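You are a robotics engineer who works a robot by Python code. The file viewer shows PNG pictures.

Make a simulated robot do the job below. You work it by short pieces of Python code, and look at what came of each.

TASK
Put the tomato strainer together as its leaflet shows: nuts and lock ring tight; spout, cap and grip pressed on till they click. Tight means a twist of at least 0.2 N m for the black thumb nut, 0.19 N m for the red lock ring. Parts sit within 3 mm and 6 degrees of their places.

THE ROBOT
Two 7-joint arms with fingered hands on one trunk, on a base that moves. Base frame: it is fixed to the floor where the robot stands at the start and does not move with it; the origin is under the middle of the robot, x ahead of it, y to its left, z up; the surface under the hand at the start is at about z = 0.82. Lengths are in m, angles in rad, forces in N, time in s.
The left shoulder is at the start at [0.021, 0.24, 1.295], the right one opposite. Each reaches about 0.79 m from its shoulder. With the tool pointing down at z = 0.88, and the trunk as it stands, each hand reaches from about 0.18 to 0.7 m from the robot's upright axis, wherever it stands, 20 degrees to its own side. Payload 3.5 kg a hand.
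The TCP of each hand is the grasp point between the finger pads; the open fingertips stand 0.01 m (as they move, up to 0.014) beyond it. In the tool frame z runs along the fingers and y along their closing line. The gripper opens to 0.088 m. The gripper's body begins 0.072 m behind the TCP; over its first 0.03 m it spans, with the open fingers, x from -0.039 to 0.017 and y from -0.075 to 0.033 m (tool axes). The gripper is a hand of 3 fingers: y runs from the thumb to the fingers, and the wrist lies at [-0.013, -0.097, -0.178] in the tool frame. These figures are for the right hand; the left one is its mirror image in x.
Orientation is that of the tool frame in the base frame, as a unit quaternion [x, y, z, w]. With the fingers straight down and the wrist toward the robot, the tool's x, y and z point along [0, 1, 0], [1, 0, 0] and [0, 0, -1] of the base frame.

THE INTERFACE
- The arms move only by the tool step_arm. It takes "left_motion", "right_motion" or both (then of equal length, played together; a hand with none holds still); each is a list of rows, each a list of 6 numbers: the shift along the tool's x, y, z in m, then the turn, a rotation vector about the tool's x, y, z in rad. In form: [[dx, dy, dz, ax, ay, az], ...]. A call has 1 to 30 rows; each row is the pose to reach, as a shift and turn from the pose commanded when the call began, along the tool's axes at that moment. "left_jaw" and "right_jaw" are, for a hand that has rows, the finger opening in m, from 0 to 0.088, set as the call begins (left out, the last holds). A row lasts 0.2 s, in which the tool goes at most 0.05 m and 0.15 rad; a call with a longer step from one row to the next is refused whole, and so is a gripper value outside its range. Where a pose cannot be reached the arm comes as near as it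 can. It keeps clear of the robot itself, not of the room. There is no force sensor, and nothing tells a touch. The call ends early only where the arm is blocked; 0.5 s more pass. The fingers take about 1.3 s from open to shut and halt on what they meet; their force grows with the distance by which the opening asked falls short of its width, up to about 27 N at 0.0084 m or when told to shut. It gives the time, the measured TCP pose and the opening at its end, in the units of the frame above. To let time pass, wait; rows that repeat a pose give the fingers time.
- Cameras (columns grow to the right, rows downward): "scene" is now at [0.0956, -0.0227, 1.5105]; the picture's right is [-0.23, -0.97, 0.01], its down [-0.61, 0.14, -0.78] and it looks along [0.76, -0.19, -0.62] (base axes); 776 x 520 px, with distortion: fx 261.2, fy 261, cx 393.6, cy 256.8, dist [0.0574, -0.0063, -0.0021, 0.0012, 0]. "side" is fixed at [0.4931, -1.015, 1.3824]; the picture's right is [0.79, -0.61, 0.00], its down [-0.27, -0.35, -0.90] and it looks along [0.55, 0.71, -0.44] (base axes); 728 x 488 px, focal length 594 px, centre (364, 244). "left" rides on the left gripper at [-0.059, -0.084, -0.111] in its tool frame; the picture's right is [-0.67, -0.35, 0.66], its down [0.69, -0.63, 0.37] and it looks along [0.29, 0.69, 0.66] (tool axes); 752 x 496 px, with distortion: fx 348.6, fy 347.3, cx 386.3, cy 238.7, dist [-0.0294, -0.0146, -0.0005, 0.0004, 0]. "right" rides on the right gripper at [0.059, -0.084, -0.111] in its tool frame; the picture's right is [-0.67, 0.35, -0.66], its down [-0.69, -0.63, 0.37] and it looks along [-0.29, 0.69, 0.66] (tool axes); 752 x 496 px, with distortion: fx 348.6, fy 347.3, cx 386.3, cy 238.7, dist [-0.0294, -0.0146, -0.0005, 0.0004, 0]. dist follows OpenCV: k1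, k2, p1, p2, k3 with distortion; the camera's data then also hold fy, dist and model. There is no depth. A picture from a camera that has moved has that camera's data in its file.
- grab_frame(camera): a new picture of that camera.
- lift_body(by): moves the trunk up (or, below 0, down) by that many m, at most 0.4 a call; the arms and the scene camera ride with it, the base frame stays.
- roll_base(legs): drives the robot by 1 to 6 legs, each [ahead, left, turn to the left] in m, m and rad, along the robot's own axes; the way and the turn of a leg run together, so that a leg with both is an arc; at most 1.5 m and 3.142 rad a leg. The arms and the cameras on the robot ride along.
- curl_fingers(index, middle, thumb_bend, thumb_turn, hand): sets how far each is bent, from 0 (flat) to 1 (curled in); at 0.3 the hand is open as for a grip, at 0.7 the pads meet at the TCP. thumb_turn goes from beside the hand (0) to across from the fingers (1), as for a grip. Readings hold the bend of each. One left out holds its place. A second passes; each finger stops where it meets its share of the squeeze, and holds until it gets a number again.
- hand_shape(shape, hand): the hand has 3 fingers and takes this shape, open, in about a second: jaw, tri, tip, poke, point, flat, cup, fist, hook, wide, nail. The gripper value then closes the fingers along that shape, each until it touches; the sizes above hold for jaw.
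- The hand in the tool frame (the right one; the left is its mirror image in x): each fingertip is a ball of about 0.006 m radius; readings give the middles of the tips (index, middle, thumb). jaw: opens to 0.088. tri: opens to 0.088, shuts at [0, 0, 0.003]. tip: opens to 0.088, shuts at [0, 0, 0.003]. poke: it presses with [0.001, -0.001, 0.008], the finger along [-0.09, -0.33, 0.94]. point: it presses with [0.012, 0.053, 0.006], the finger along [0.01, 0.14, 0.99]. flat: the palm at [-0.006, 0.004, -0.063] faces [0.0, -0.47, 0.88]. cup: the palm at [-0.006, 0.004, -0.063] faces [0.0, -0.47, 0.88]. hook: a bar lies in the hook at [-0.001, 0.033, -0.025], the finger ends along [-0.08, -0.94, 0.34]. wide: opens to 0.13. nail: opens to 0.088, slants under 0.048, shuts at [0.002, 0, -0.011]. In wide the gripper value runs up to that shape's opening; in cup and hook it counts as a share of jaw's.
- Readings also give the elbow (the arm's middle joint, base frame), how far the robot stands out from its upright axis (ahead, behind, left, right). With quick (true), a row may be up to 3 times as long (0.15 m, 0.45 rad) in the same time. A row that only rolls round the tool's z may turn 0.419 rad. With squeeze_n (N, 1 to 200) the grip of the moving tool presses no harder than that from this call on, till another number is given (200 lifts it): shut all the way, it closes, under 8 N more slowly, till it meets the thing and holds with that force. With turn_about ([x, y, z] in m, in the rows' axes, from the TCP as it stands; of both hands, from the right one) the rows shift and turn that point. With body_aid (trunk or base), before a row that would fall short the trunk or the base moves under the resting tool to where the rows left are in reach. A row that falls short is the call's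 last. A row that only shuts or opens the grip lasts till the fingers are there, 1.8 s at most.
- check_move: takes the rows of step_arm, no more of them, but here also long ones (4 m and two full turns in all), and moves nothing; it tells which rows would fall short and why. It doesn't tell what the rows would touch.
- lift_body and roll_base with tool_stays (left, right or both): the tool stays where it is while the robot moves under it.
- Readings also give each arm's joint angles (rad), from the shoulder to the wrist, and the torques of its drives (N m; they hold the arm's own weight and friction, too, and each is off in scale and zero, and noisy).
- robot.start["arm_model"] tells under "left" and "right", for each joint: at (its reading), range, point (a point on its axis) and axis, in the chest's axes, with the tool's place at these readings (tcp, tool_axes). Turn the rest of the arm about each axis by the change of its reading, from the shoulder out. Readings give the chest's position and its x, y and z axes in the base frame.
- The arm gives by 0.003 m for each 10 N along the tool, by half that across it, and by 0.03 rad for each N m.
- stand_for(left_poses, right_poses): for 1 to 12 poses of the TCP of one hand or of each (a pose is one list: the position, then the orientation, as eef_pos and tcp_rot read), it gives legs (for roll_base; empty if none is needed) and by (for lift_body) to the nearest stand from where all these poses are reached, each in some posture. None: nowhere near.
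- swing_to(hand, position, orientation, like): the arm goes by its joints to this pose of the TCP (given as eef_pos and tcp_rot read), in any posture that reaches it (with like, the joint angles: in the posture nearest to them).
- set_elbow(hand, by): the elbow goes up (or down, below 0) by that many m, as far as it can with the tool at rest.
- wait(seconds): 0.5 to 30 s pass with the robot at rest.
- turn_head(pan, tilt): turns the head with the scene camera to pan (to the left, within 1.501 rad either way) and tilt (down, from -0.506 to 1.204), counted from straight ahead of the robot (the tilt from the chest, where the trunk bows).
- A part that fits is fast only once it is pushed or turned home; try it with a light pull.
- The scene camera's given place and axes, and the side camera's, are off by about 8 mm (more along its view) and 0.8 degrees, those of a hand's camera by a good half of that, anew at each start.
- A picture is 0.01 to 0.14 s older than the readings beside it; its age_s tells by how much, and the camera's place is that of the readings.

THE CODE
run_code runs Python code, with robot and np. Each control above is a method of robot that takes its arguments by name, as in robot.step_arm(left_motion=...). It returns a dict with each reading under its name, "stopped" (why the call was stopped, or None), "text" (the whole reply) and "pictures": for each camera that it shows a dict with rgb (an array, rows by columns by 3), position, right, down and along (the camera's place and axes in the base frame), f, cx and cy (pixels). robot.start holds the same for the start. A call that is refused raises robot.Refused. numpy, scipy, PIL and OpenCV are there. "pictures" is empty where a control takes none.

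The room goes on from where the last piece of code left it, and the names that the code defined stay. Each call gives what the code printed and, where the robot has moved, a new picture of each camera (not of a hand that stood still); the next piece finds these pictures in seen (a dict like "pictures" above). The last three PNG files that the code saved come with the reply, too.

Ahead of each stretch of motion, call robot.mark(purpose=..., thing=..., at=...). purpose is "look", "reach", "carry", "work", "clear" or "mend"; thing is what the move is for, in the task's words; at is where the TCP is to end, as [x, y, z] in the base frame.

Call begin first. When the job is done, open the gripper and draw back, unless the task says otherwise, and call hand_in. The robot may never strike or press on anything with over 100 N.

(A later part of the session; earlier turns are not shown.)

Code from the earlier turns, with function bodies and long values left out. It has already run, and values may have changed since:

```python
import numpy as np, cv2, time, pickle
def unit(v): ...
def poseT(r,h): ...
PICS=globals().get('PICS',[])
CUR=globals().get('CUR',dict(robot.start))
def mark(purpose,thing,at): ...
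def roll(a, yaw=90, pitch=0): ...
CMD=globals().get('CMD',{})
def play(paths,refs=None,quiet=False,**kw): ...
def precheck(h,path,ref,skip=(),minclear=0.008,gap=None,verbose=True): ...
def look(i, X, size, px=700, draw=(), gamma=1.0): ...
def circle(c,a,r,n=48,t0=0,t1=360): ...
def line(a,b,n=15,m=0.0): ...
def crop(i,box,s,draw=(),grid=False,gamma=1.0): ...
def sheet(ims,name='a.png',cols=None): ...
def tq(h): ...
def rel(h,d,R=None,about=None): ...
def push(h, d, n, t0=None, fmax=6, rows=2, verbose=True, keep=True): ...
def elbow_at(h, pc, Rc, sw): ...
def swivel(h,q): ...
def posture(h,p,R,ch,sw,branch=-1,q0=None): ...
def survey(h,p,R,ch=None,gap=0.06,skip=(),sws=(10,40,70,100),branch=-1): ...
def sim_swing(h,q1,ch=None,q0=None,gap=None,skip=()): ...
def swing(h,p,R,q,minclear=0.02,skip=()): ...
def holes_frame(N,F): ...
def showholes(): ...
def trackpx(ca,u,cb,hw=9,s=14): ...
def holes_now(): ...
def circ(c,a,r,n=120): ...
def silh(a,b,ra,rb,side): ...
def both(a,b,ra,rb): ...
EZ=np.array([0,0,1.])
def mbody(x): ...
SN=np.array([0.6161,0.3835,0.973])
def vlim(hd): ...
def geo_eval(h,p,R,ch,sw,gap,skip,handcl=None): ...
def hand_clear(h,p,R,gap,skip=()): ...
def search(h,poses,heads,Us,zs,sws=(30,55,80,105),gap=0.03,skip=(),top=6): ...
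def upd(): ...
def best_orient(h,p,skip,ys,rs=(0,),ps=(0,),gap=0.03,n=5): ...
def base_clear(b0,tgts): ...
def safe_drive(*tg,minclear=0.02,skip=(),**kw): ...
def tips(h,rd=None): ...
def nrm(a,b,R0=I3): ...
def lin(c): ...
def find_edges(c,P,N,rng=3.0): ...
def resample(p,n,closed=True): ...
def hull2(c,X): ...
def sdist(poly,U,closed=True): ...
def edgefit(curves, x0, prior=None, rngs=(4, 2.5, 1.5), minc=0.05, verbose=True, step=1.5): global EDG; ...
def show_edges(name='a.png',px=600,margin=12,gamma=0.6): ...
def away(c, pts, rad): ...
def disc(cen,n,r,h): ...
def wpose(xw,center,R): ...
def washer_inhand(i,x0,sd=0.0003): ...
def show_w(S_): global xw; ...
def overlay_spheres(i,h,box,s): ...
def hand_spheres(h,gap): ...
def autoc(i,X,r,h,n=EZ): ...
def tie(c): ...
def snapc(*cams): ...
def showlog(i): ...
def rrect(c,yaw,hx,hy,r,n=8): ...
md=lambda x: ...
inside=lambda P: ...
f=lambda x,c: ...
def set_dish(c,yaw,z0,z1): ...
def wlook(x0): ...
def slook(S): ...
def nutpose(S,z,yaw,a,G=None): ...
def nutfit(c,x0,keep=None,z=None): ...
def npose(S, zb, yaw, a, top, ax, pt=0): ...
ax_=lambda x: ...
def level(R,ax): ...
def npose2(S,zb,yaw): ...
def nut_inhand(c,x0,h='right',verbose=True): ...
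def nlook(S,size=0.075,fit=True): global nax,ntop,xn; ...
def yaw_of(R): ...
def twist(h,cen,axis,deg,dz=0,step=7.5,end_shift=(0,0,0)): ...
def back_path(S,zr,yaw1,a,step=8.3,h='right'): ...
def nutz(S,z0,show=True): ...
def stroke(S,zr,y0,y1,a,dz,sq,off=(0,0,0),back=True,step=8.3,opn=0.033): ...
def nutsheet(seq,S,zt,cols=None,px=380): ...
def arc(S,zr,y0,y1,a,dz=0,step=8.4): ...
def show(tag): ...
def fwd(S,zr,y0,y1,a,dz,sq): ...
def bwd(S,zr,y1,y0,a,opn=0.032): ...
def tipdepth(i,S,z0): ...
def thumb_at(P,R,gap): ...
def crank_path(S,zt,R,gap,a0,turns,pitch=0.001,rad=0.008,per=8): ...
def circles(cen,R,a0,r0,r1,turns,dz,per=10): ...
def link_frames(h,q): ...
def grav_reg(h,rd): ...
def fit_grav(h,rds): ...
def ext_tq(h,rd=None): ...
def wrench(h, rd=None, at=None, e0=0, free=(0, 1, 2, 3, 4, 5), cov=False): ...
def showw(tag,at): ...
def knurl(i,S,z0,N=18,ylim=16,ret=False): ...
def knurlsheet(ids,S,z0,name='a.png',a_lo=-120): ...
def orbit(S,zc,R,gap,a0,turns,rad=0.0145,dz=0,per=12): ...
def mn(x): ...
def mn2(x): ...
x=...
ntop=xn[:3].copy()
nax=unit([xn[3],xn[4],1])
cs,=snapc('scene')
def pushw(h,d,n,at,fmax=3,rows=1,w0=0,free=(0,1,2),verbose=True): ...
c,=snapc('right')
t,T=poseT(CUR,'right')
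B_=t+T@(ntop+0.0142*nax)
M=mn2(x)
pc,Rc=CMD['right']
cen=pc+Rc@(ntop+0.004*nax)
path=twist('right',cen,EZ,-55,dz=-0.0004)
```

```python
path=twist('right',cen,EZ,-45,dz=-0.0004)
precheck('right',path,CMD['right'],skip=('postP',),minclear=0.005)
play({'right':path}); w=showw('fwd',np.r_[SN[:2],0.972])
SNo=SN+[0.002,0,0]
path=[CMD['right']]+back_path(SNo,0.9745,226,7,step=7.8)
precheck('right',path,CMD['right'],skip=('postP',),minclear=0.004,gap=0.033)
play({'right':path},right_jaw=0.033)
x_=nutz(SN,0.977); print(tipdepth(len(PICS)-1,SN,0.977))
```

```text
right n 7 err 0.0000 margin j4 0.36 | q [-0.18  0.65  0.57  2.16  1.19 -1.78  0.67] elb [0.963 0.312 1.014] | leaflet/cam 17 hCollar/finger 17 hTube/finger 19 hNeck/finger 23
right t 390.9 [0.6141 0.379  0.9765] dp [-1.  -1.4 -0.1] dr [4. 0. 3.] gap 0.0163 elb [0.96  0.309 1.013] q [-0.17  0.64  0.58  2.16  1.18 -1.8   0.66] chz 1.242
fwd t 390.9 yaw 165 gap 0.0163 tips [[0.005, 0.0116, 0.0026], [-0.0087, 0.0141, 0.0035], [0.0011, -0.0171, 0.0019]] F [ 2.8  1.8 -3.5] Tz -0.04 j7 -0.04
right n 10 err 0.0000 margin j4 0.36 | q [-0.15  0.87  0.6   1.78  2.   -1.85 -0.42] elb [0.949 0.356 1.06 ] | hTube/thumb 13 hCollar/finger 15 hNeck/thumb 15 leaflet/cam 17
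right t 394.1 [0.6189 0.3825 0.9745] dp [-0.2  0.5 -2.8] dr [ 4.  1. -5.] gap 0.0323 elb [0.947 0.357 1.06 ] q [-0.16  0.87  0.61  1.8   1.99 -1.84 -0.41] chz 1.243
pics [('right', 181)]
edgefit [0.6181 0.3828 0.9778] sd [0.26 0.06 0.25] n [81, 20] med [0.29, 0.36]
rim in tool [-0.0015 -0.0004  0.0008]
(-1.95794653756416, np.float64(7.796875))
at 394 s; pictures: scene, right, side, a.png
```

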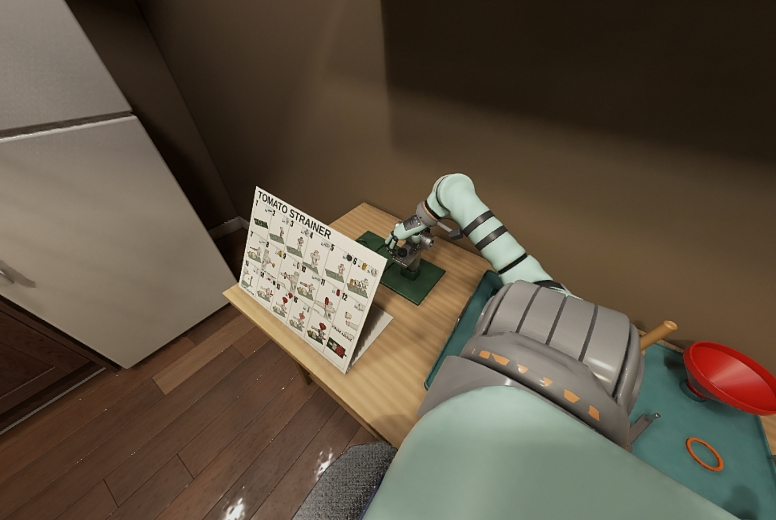

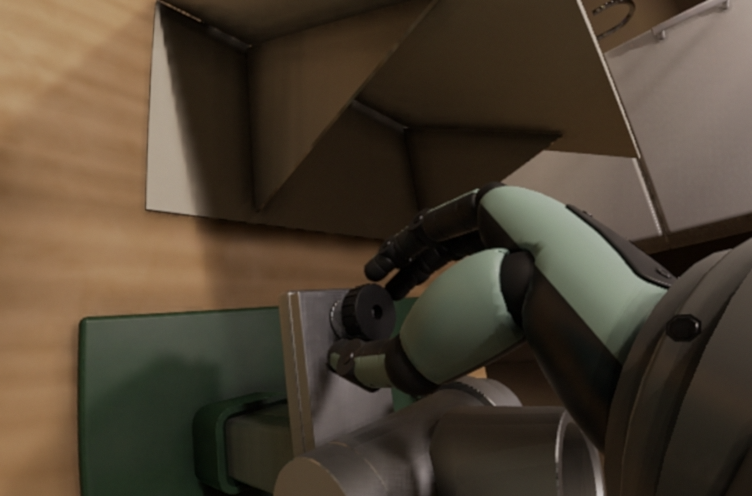

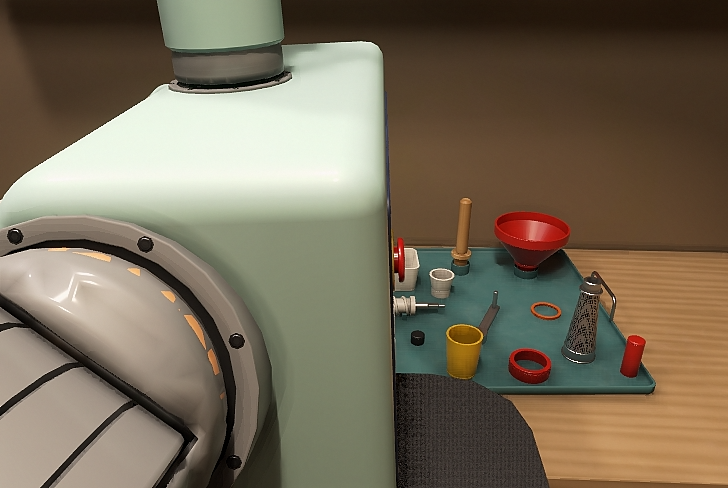

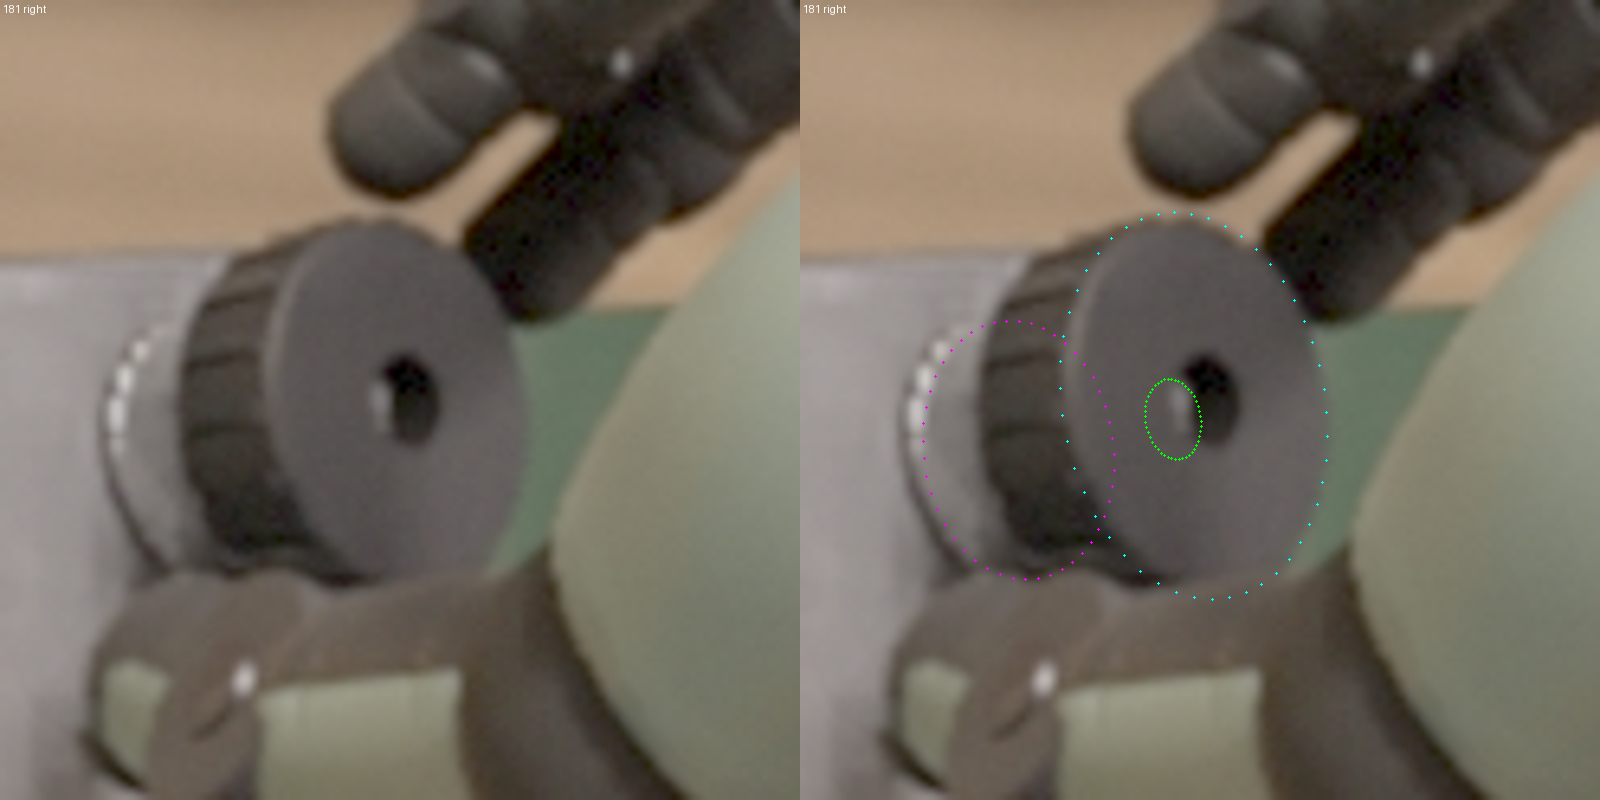

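```python
SNo=SN+[0.002,-0.0003,0]
fwd(SNo,0.9755,226,182,7,-0.0002,10)
Rk=roll(7,182); a0=2   # thumb sits at +U side
p1,_=thumb_at([SNo[0]+0.0148*np.cos(np.radians(a0)),SNo[1]+0.0148*np.sin(np.radians(a0)),0.9755],Rk,0.07)
pc,Rc=CMD['right']
path=[(pc,Rc),(pc*0.5+p1*0.5,Rk),(p1*0.9+pc*0.1,Rk),(p1,Rk)]
precheck('right',path+orbit(SNo,0.9755,Rk,0.07,a0,1,rad=0.0148),CMD['right'],skip=('postP',),gap=0.07)
play({'right':path},right_jaw=0.07); w=showw('touch',np.r_[SN[:2],0.972])
c,=snapc('right'); ids=[c['id']]
sheet([look(c,np.r_[SN[:2],0.974],0.07,700,gamma=0.45,draw=[circle(SN,EZ,0.0028)])],'b.png')
```

```text
fwd t 396.3 gap 0.0172 tips [[0.0052, 0.0135, 0.0036], [-0.0097, 0.0144, 0.0035], [-0.0006, -0.0168, 0.0018]] tq [0.13, 8.35, 4.3, 2.51, -0.53, -0.2, -0.1] dp [-1.1  0.6 -1.8]
right n 16 err 0.0000 margin j4 0.43 | q [-0.13  0.76  0.54  2.01  1.37 -1.7   0.36] elb [0.945 0.335 1.034] | hNeck/thumb 17 hTube/thumb 17 leaflet/cam 21 hCollar/finger 23
right t 399.0 [0.5891 0.3839 0.9763] dp [-1.6  1.7 -1.7] dr [ 7. -5. -2.] gap 0.0701 elb [0.944 0.336 1.033] q [-0.12  0.76  0.54  2.01  1.37 -1.72  0.36] chz 1.242
touch t 399.0 yaw 182 gap 0.0701 tips [[0.0051, 0.0408, 0.0029], [-0.0089, 0.0413, 0.0037], [-0.0001, -0.0436, 0.0026]] F [-2.4  0.2  0.4] Tz -0.05 j7 0.09
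pics [('right', 182)]
at 399 s; pictures: scene, right, side, b.png
```

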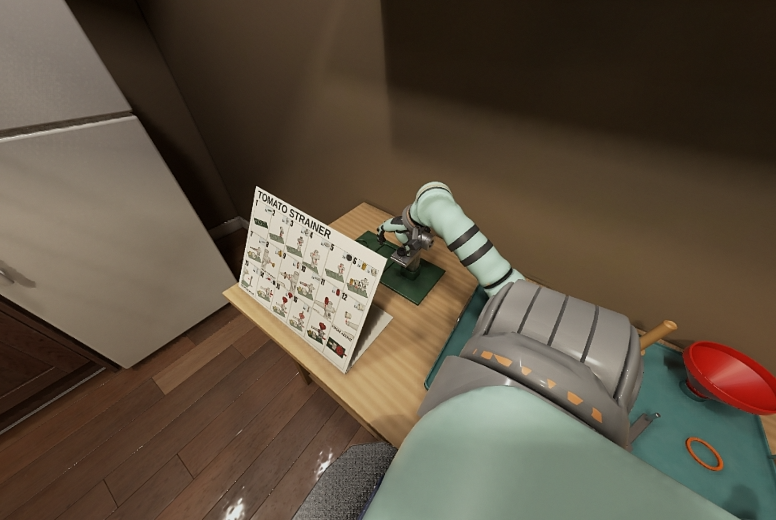

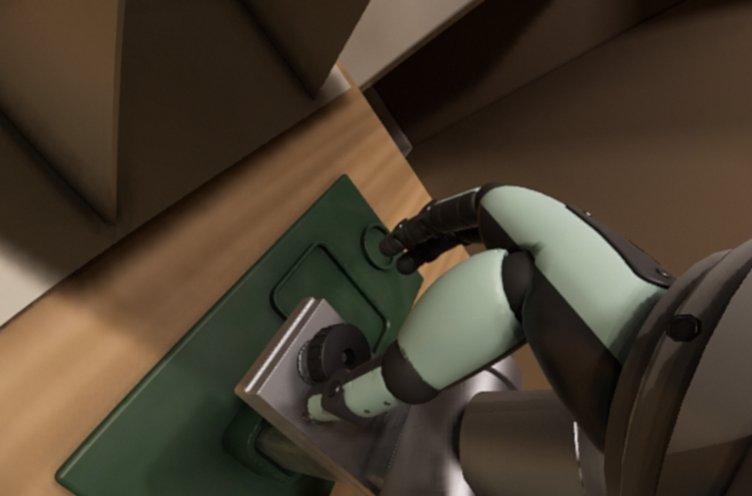

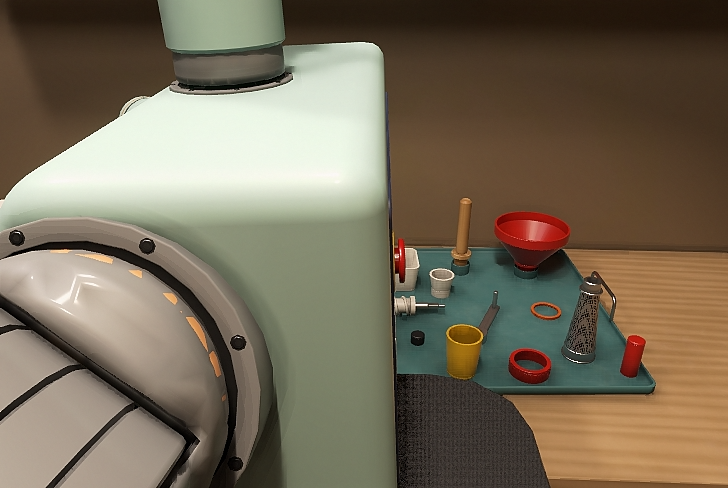

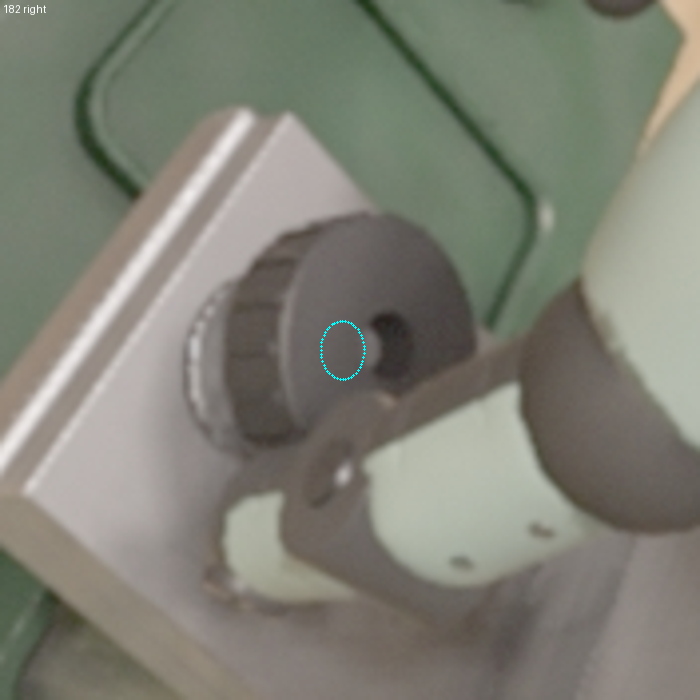

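```python
So=SNo+[0.0005,-0.0005,0]
play({'right':orbit(So,0.9755,Rk,0.07,a0,1,rad=0.0135,dz=-0.0012)}); w=showw('orbit',np.r_[SN[:2],0.972])
c,=snapc('right'); ids.append(c['id'])
sheet([look(i,np.r_[SN[:2],0.974],0.06,700,gamma=0.45,draw=[circle(SN,EZ,0.0028)]) for i in ids],'b.png')
```

```text
right t 401.9 [0.5893 0.3825 0.9747] dp [-0.6  0.8 -2.1] dr [ 5. -9. -2.] gap 0.0713 elb [0.944 0.336 1.033] q [-0.13  0.76  0.53  2.    1.36 -1.71  0.36] chz 1.243
orbit t 401.9 yaw 182 gap 0.0713 tips [[0.0051, 0.0408, 0.0029], [-0.0089, 0.0413, 0.0037], [0.001, -0.0457, 0.0021]] F [-0.9 -0.6  0.2] Tz -0.02 j7 0.1
pics [('right', 183)]
at 402 s; pictures: scene, side, b.png
```

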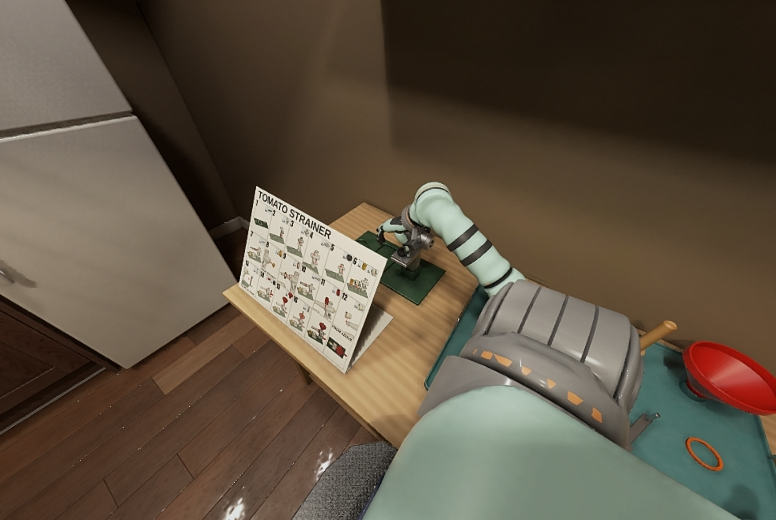

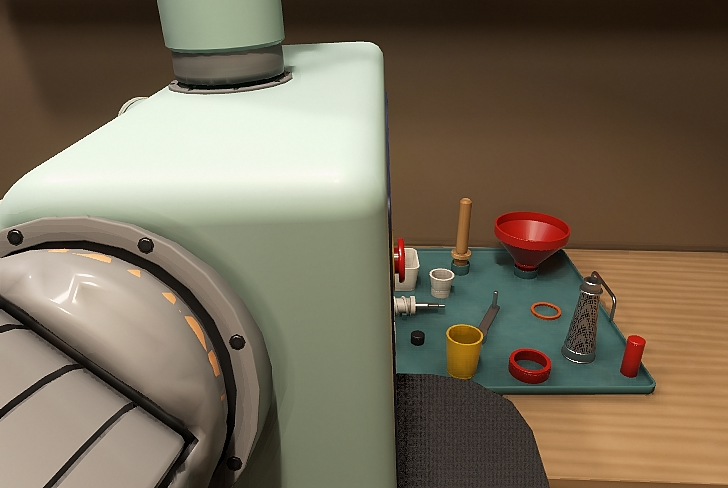

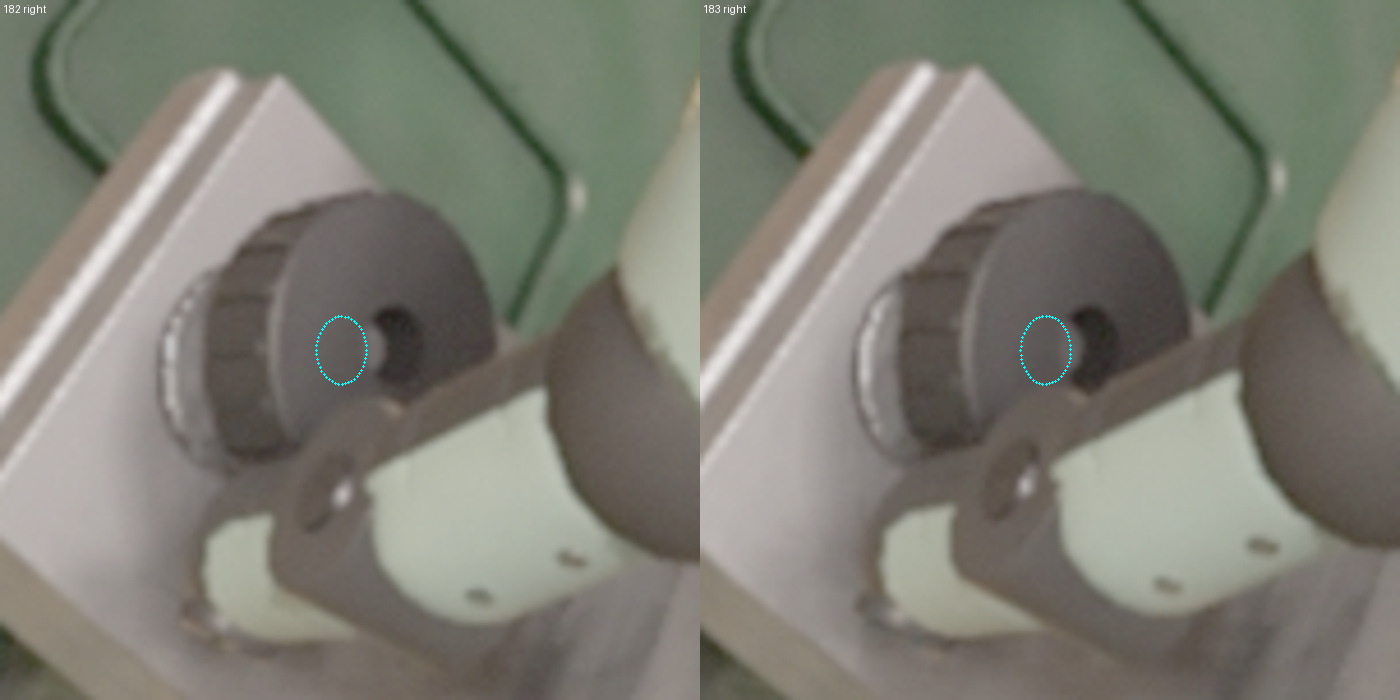

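```python
path=orbit(So,0.9745,Rk,0.07,a0,2,rad=0.0095,dz=-0.002,per=10)
play({'right':path}); w=showw('orbit',np.r_[SN[:2],0.972])
c,=snapc('right'); ids.append(c['id'])
sheet([look(i,np.r_[SN[:2],0.974],0.06,650,gamma=0.45) for i in ids],'b.png')
```

```text
right t 406.4 [0.5867 0.3832 0.9719] dp [ 0.8  1.6 -3.1] dr [ 7. -5.  1.] gap 0.0705 elb [0.945 0.336 1.034] q [-0.12  0.76  0.52  2.    1.35 -1.7   0.36] chz 1.243
orbit t 406.4 yaw 182 gap 0.0705 tips [[0.0051, 0.0408, 0.0029], [-0.0089, 0.0413, 0.0037], [-0.0025, -0.0466, 0.0002]] F [-1.1 -1.3 -0.3] Tz 0.05 j7 0.08
pics [('right', 184)]
at 406 s; pictures: scene, side, b.png
```

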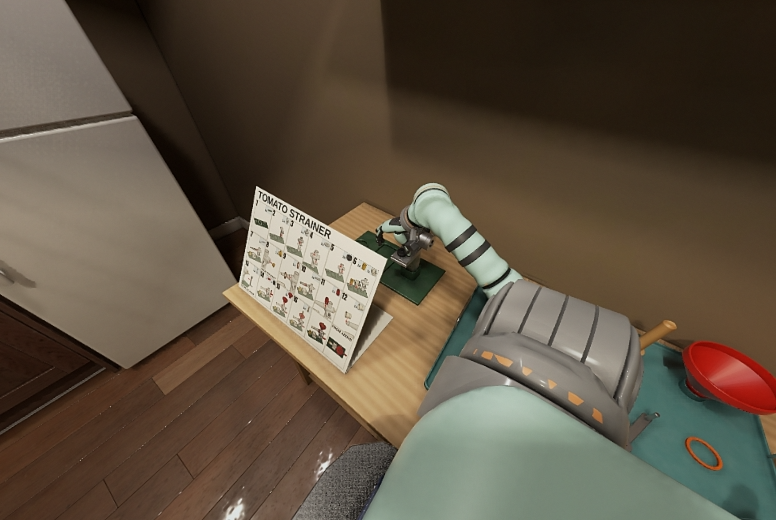

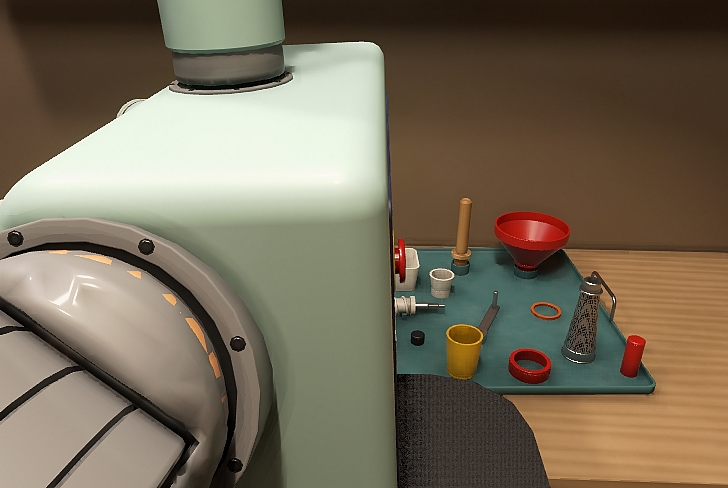

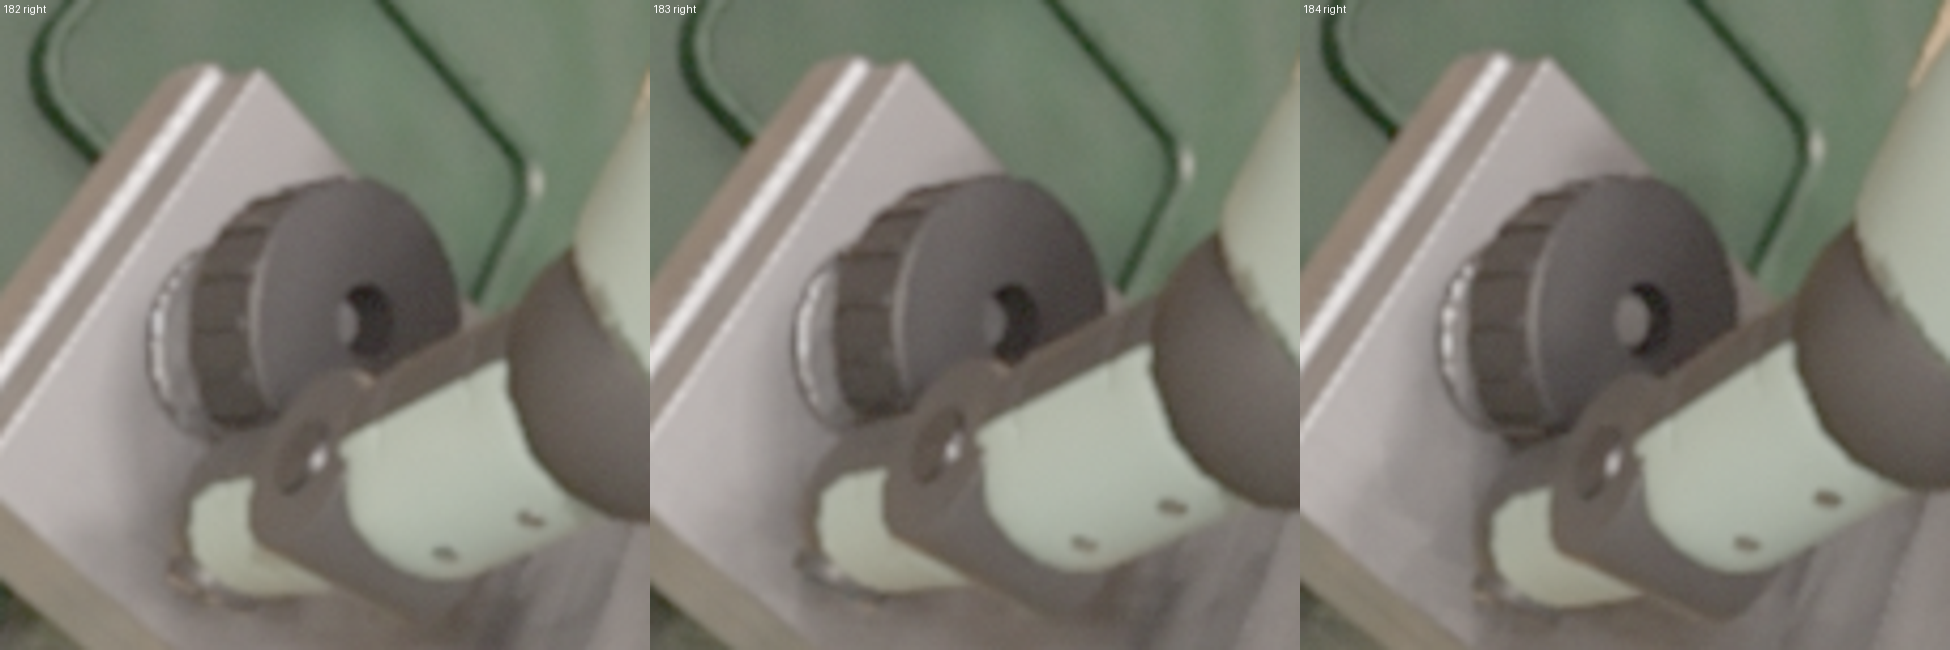

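```python
path=orbit(So,0.9728,Rk,0.07,a0,3,rad=0.0085,dz=-0.0015,per=10)
play({'right':path}); w=showw('orbit',np.r_[SN[:2],0.972])
c,=snapc('right'); ids.append(c['id'])
sheet([look(i,np.r_[SN[:2],0.974],0.05,800,gamma=0.45) for i in ids[-2:]],'b.png')
```

```text
right t 413.0 [0.5829 0.3809 0.9707] dp [-2.  -0.7 -3.1] dr [ 5. -9. -2.] gap 0.0712 elb [0.941 0.337 1.033] q [-0.11  0.76  0.52  1.99  1.35 -1.7   0.36] chz 1.242
orbit t 413.0 yaw 182 gap 0.0712 tips [[0.0051, 0.0408, 0.0029], [-0.0089, 0.0413, 0.0037], [0.0062, -0.0476, 0.0015]] F [-0.2  0.8  0.7] Tz -0.00 j7 -0.01
pics [('right', 185)]
at 413 s; pictures: scene, side, b.png
```

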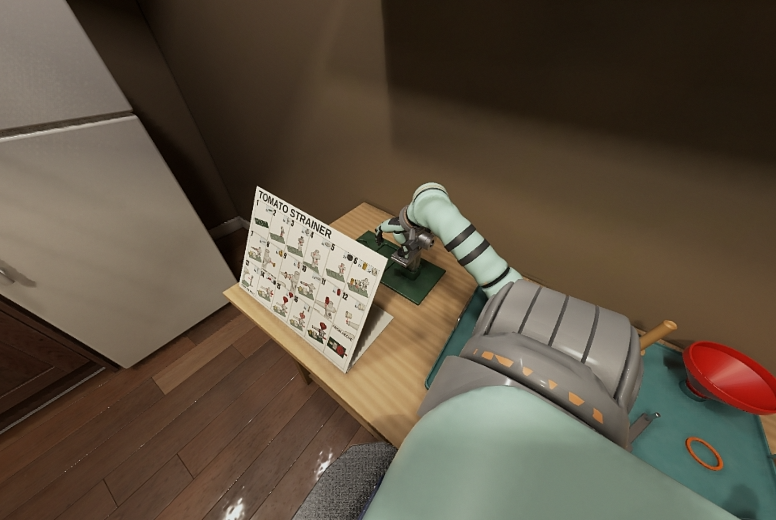

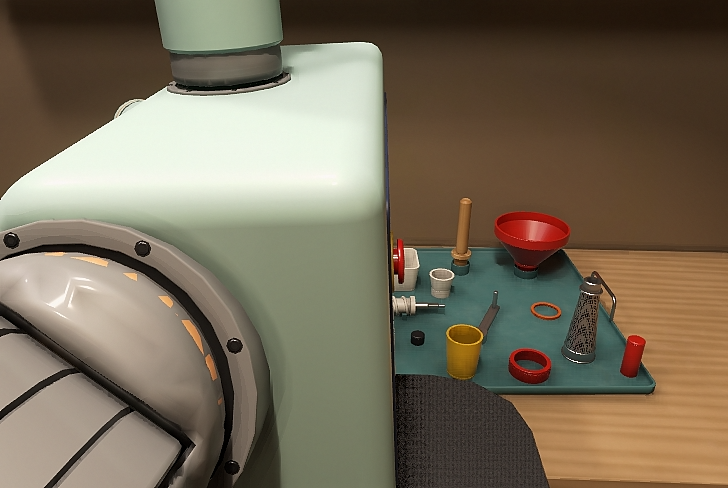

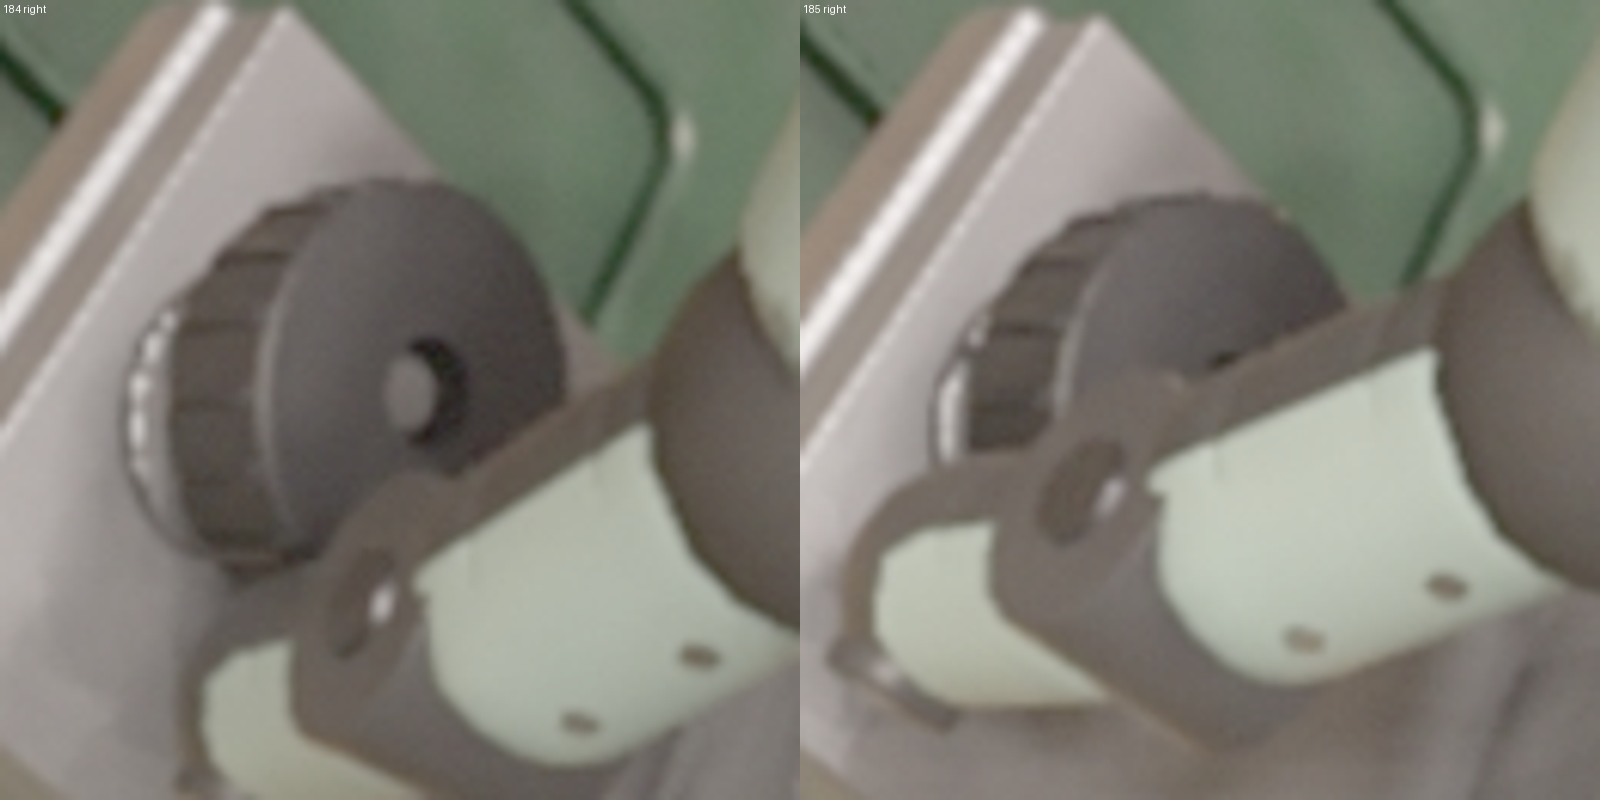

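```python
So=SNo+[0.001,0,0]
path=[thumb_at([So[0]+0.0125,So[1]+0.001,0.972],Rk,0.07)]+orbit(So,0.972,Rk,0.07,a0,2,rad=0.0112,dz=-0.0008,per=12)
play({'right':path}); w=showw('orbit',np.r_[SN[:2],0.972])
c,=snapc('right'); ids.append(c['id'])
sheet([look(i,np.r_[SN[:2],0.974],0.05,800,gamma=0.45) for i in(ids[-3],ids[-1])],'b.png')
```

```text
right t 419.4 [0.5877 0.3823 0.9711] dp [-0.5  0.2 -2.6] dr [ 6. -7. -2.] gap 0.0712 elb [0.94  0.337 1.032] q [-0.12  0.76  0.52  2.    1.35 -1.7   0.36] chz 1.242
orbit t 419.4 yaw 182 gap 0.0712 tips [[0.0051, 0.0408, 0.0029], [-0.0089, 0.0413, 0.0037], [0.0026, -0.0442, 0.0018]] F [-2.6  1.6  0.1] Tz -0.03 j7 -0.02
pics [('right', 186)]
at 419 s; pictures: scene, side, b.png
```

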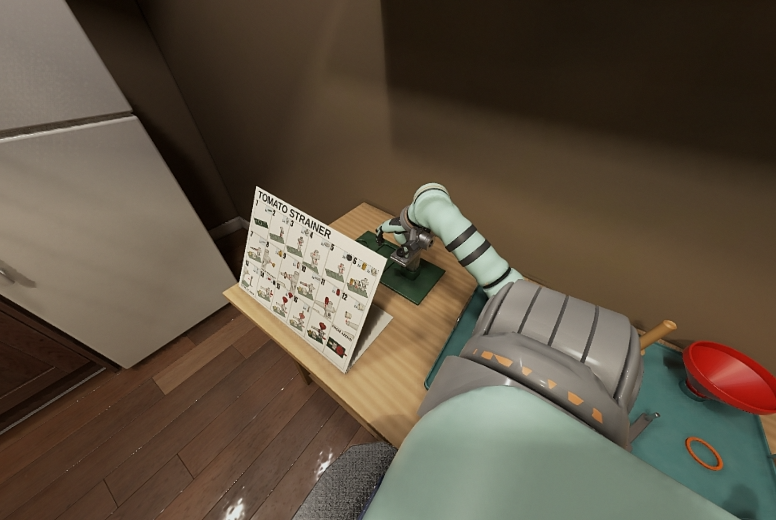

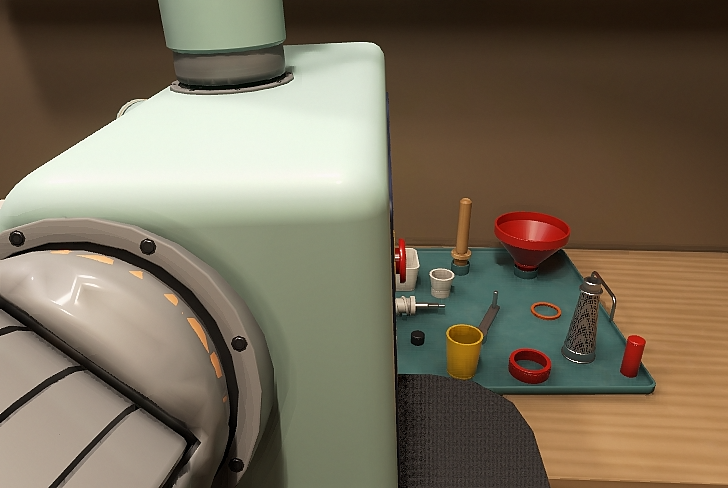

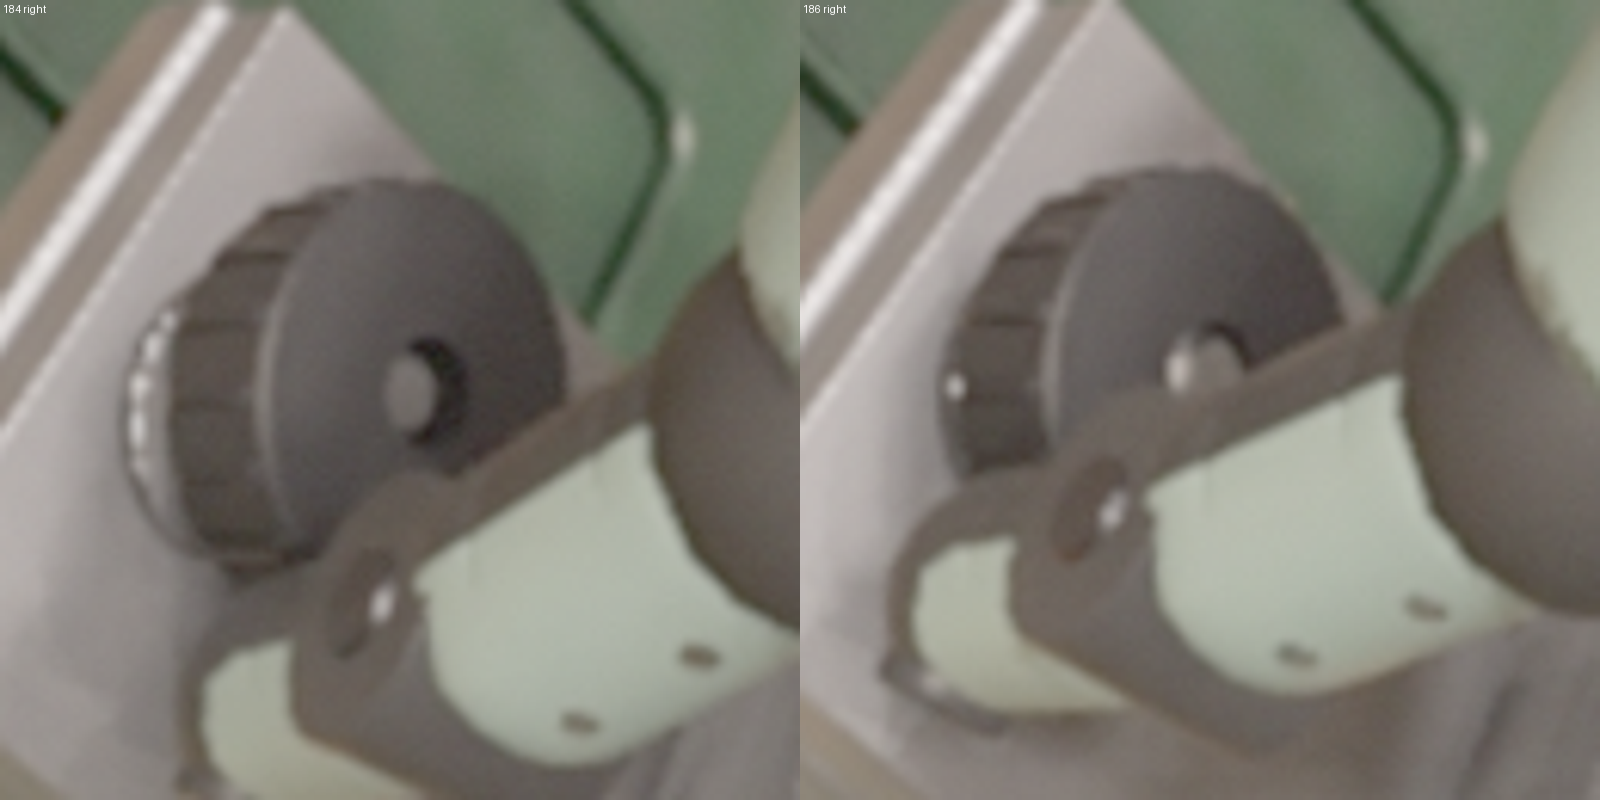

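```python
zr=0.9705; SNo=SN+[0.002,-0.0003,0]
pc,Rc=CMD['right']; p1,R1=nutpose(SNo,zr,184,7)
play({'right':[(pc*0.6+p1*0.4,Rc),(p1,R1)]},quiet=True)
play({'right':arc(SNo,zr,184,226,7)},right_jaw=0.033)
x_=nutz(SN,0.9722); print(tipdepth(len(PICS)-1,SN,0.9722))
```

```text
right t 422.5 [0.6176 0.3826 0.9707] dp [-1.5  0.9 -2.6] dr [ 4. -1. -4.] gap 0.0331 elb [0.953 0.358 1.064] q [-0.18  0.88  0.59  1.79  1.99 -1.81 -0.43] chz 1.242
pics [('right', 187)]
edgefit [0.6169 0.3839 0.9741] sd [0.32 0.07 0.32] n [45, 11] med [0.17, 0.54]
rim in tool [-0.0024  0.0012  0.0025]
(2.1371766133242365, np.float64(50.75))
at 422 s; pictures: scene, right, side, a.png
```

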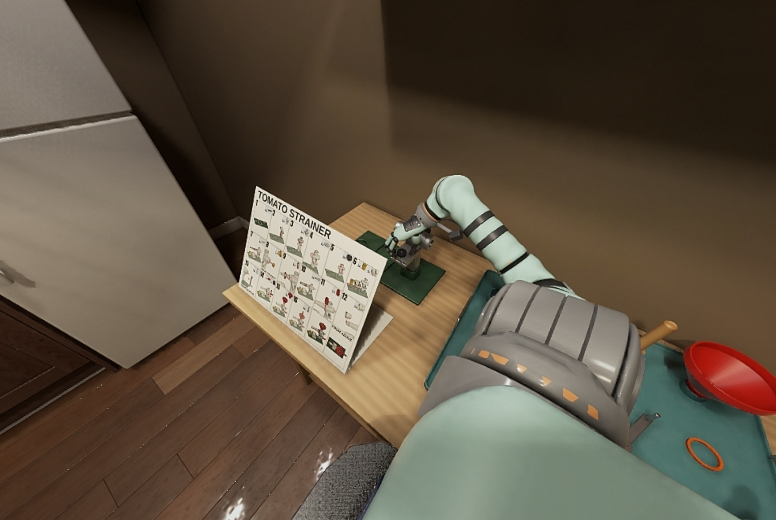

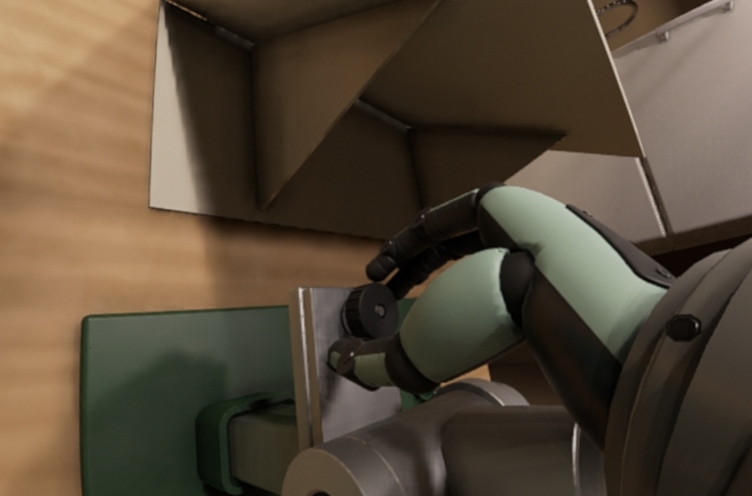

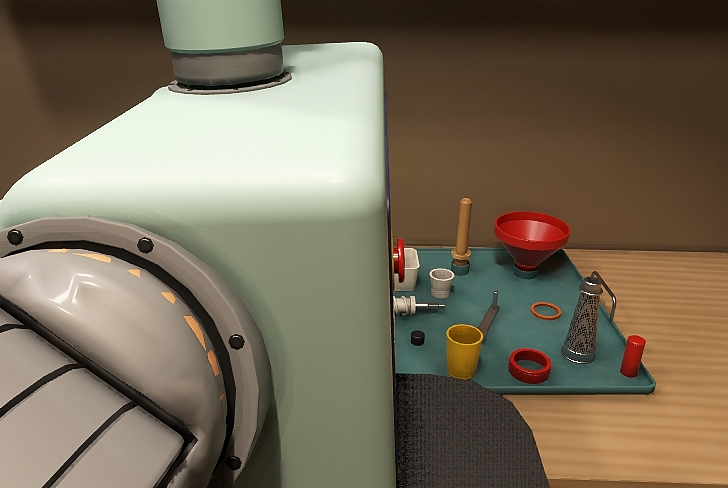

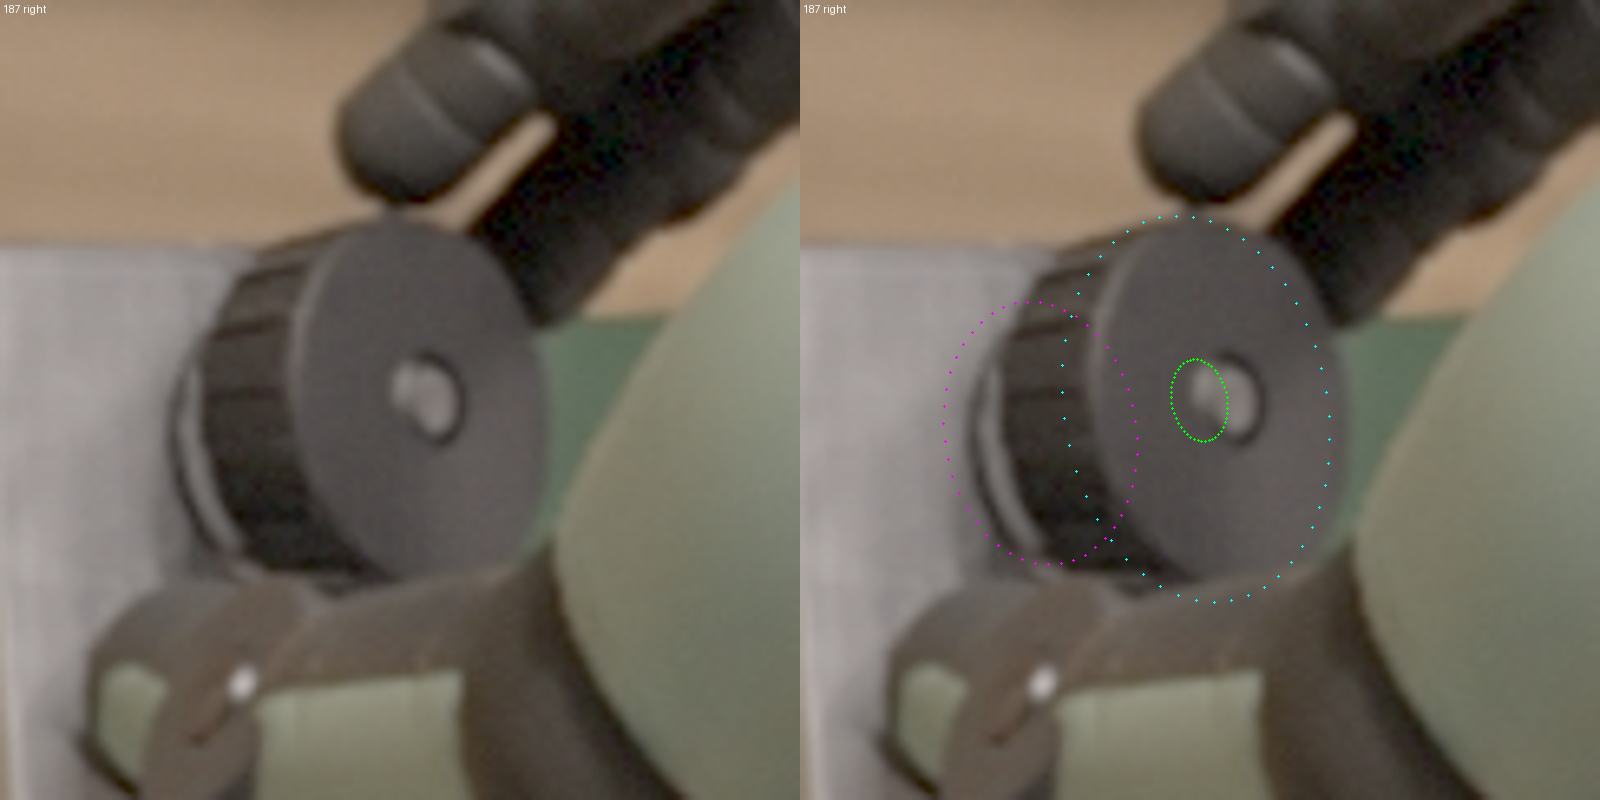

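```python
NG=np.array([-0.0006,-0.0004,0.003]); zr=0.9715; ncN=np.r_[SN[:2],0.968]; ids=[187]
def tighten(y0,steps,sq,S=None,a=7):
    S=SNo if S is None else S; y=y0; first=True
    for d in steps:
        path=([nutpose(S,zr,y,a)]*2 if first else [])+arc(S,zr,y,y-d,a); y-=d
        play({'right':path},quiet=True,**(dict(right_jaw=0.0,squeeze_n=sq) if first else {})); first=False
        w=showw('fwd',ncN); c,=snapc('right'); ids.append(c['id']); tx=CUR['right_fingertips'][2][0]
        if np.linalg.norm(w[:3])>8 or tx>0.0035 or w[5]<-0.27: break
    return y
y=tighten(226,[22,18,18],16)
sheet([crop(i,(330,275,410,350),5.8,gamma=0.42) for i in ids],'b.png')
knurlsheet(ids,SN,0.9722,a_lo=-120)
```

```text
fwd t 424.2 yaw 204 gap 0.0196 tips [[0.0053, 0.0151, 0.0032], [-0.0107, 0.0165, 0.0036], [-0.0019, -0.015, 0.002]] F [0.6 0.  2.6] Tz -0.07 j7 0.09
pics [('right', 188)]
fwd t 425.5 yaw 186 gap 0.0181 tips [[0.0057, 0.0142, 0.0027], [-0.0107, 0.0165, 0.0036], [0.0018, -0.0133, 0.0013]] F [ 0.3  2.4 -0. ] Tz -0.09 j7 0.03
pics [('right', 189)]
fwd t 426.9 yaw 168 gap 0.0184 tips [[0.0057, 0.0129, 0.0027], [-0.0095, 0.0173, 0.0025], [-0.0015, -0.0143, 0.0014]] F [ 0.1  5.2 -0.3] Tz -0.23 j7 0.05
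pics [('right', 190)]
at 427 s; pictures: scene, right, side, b.png, a.png
```

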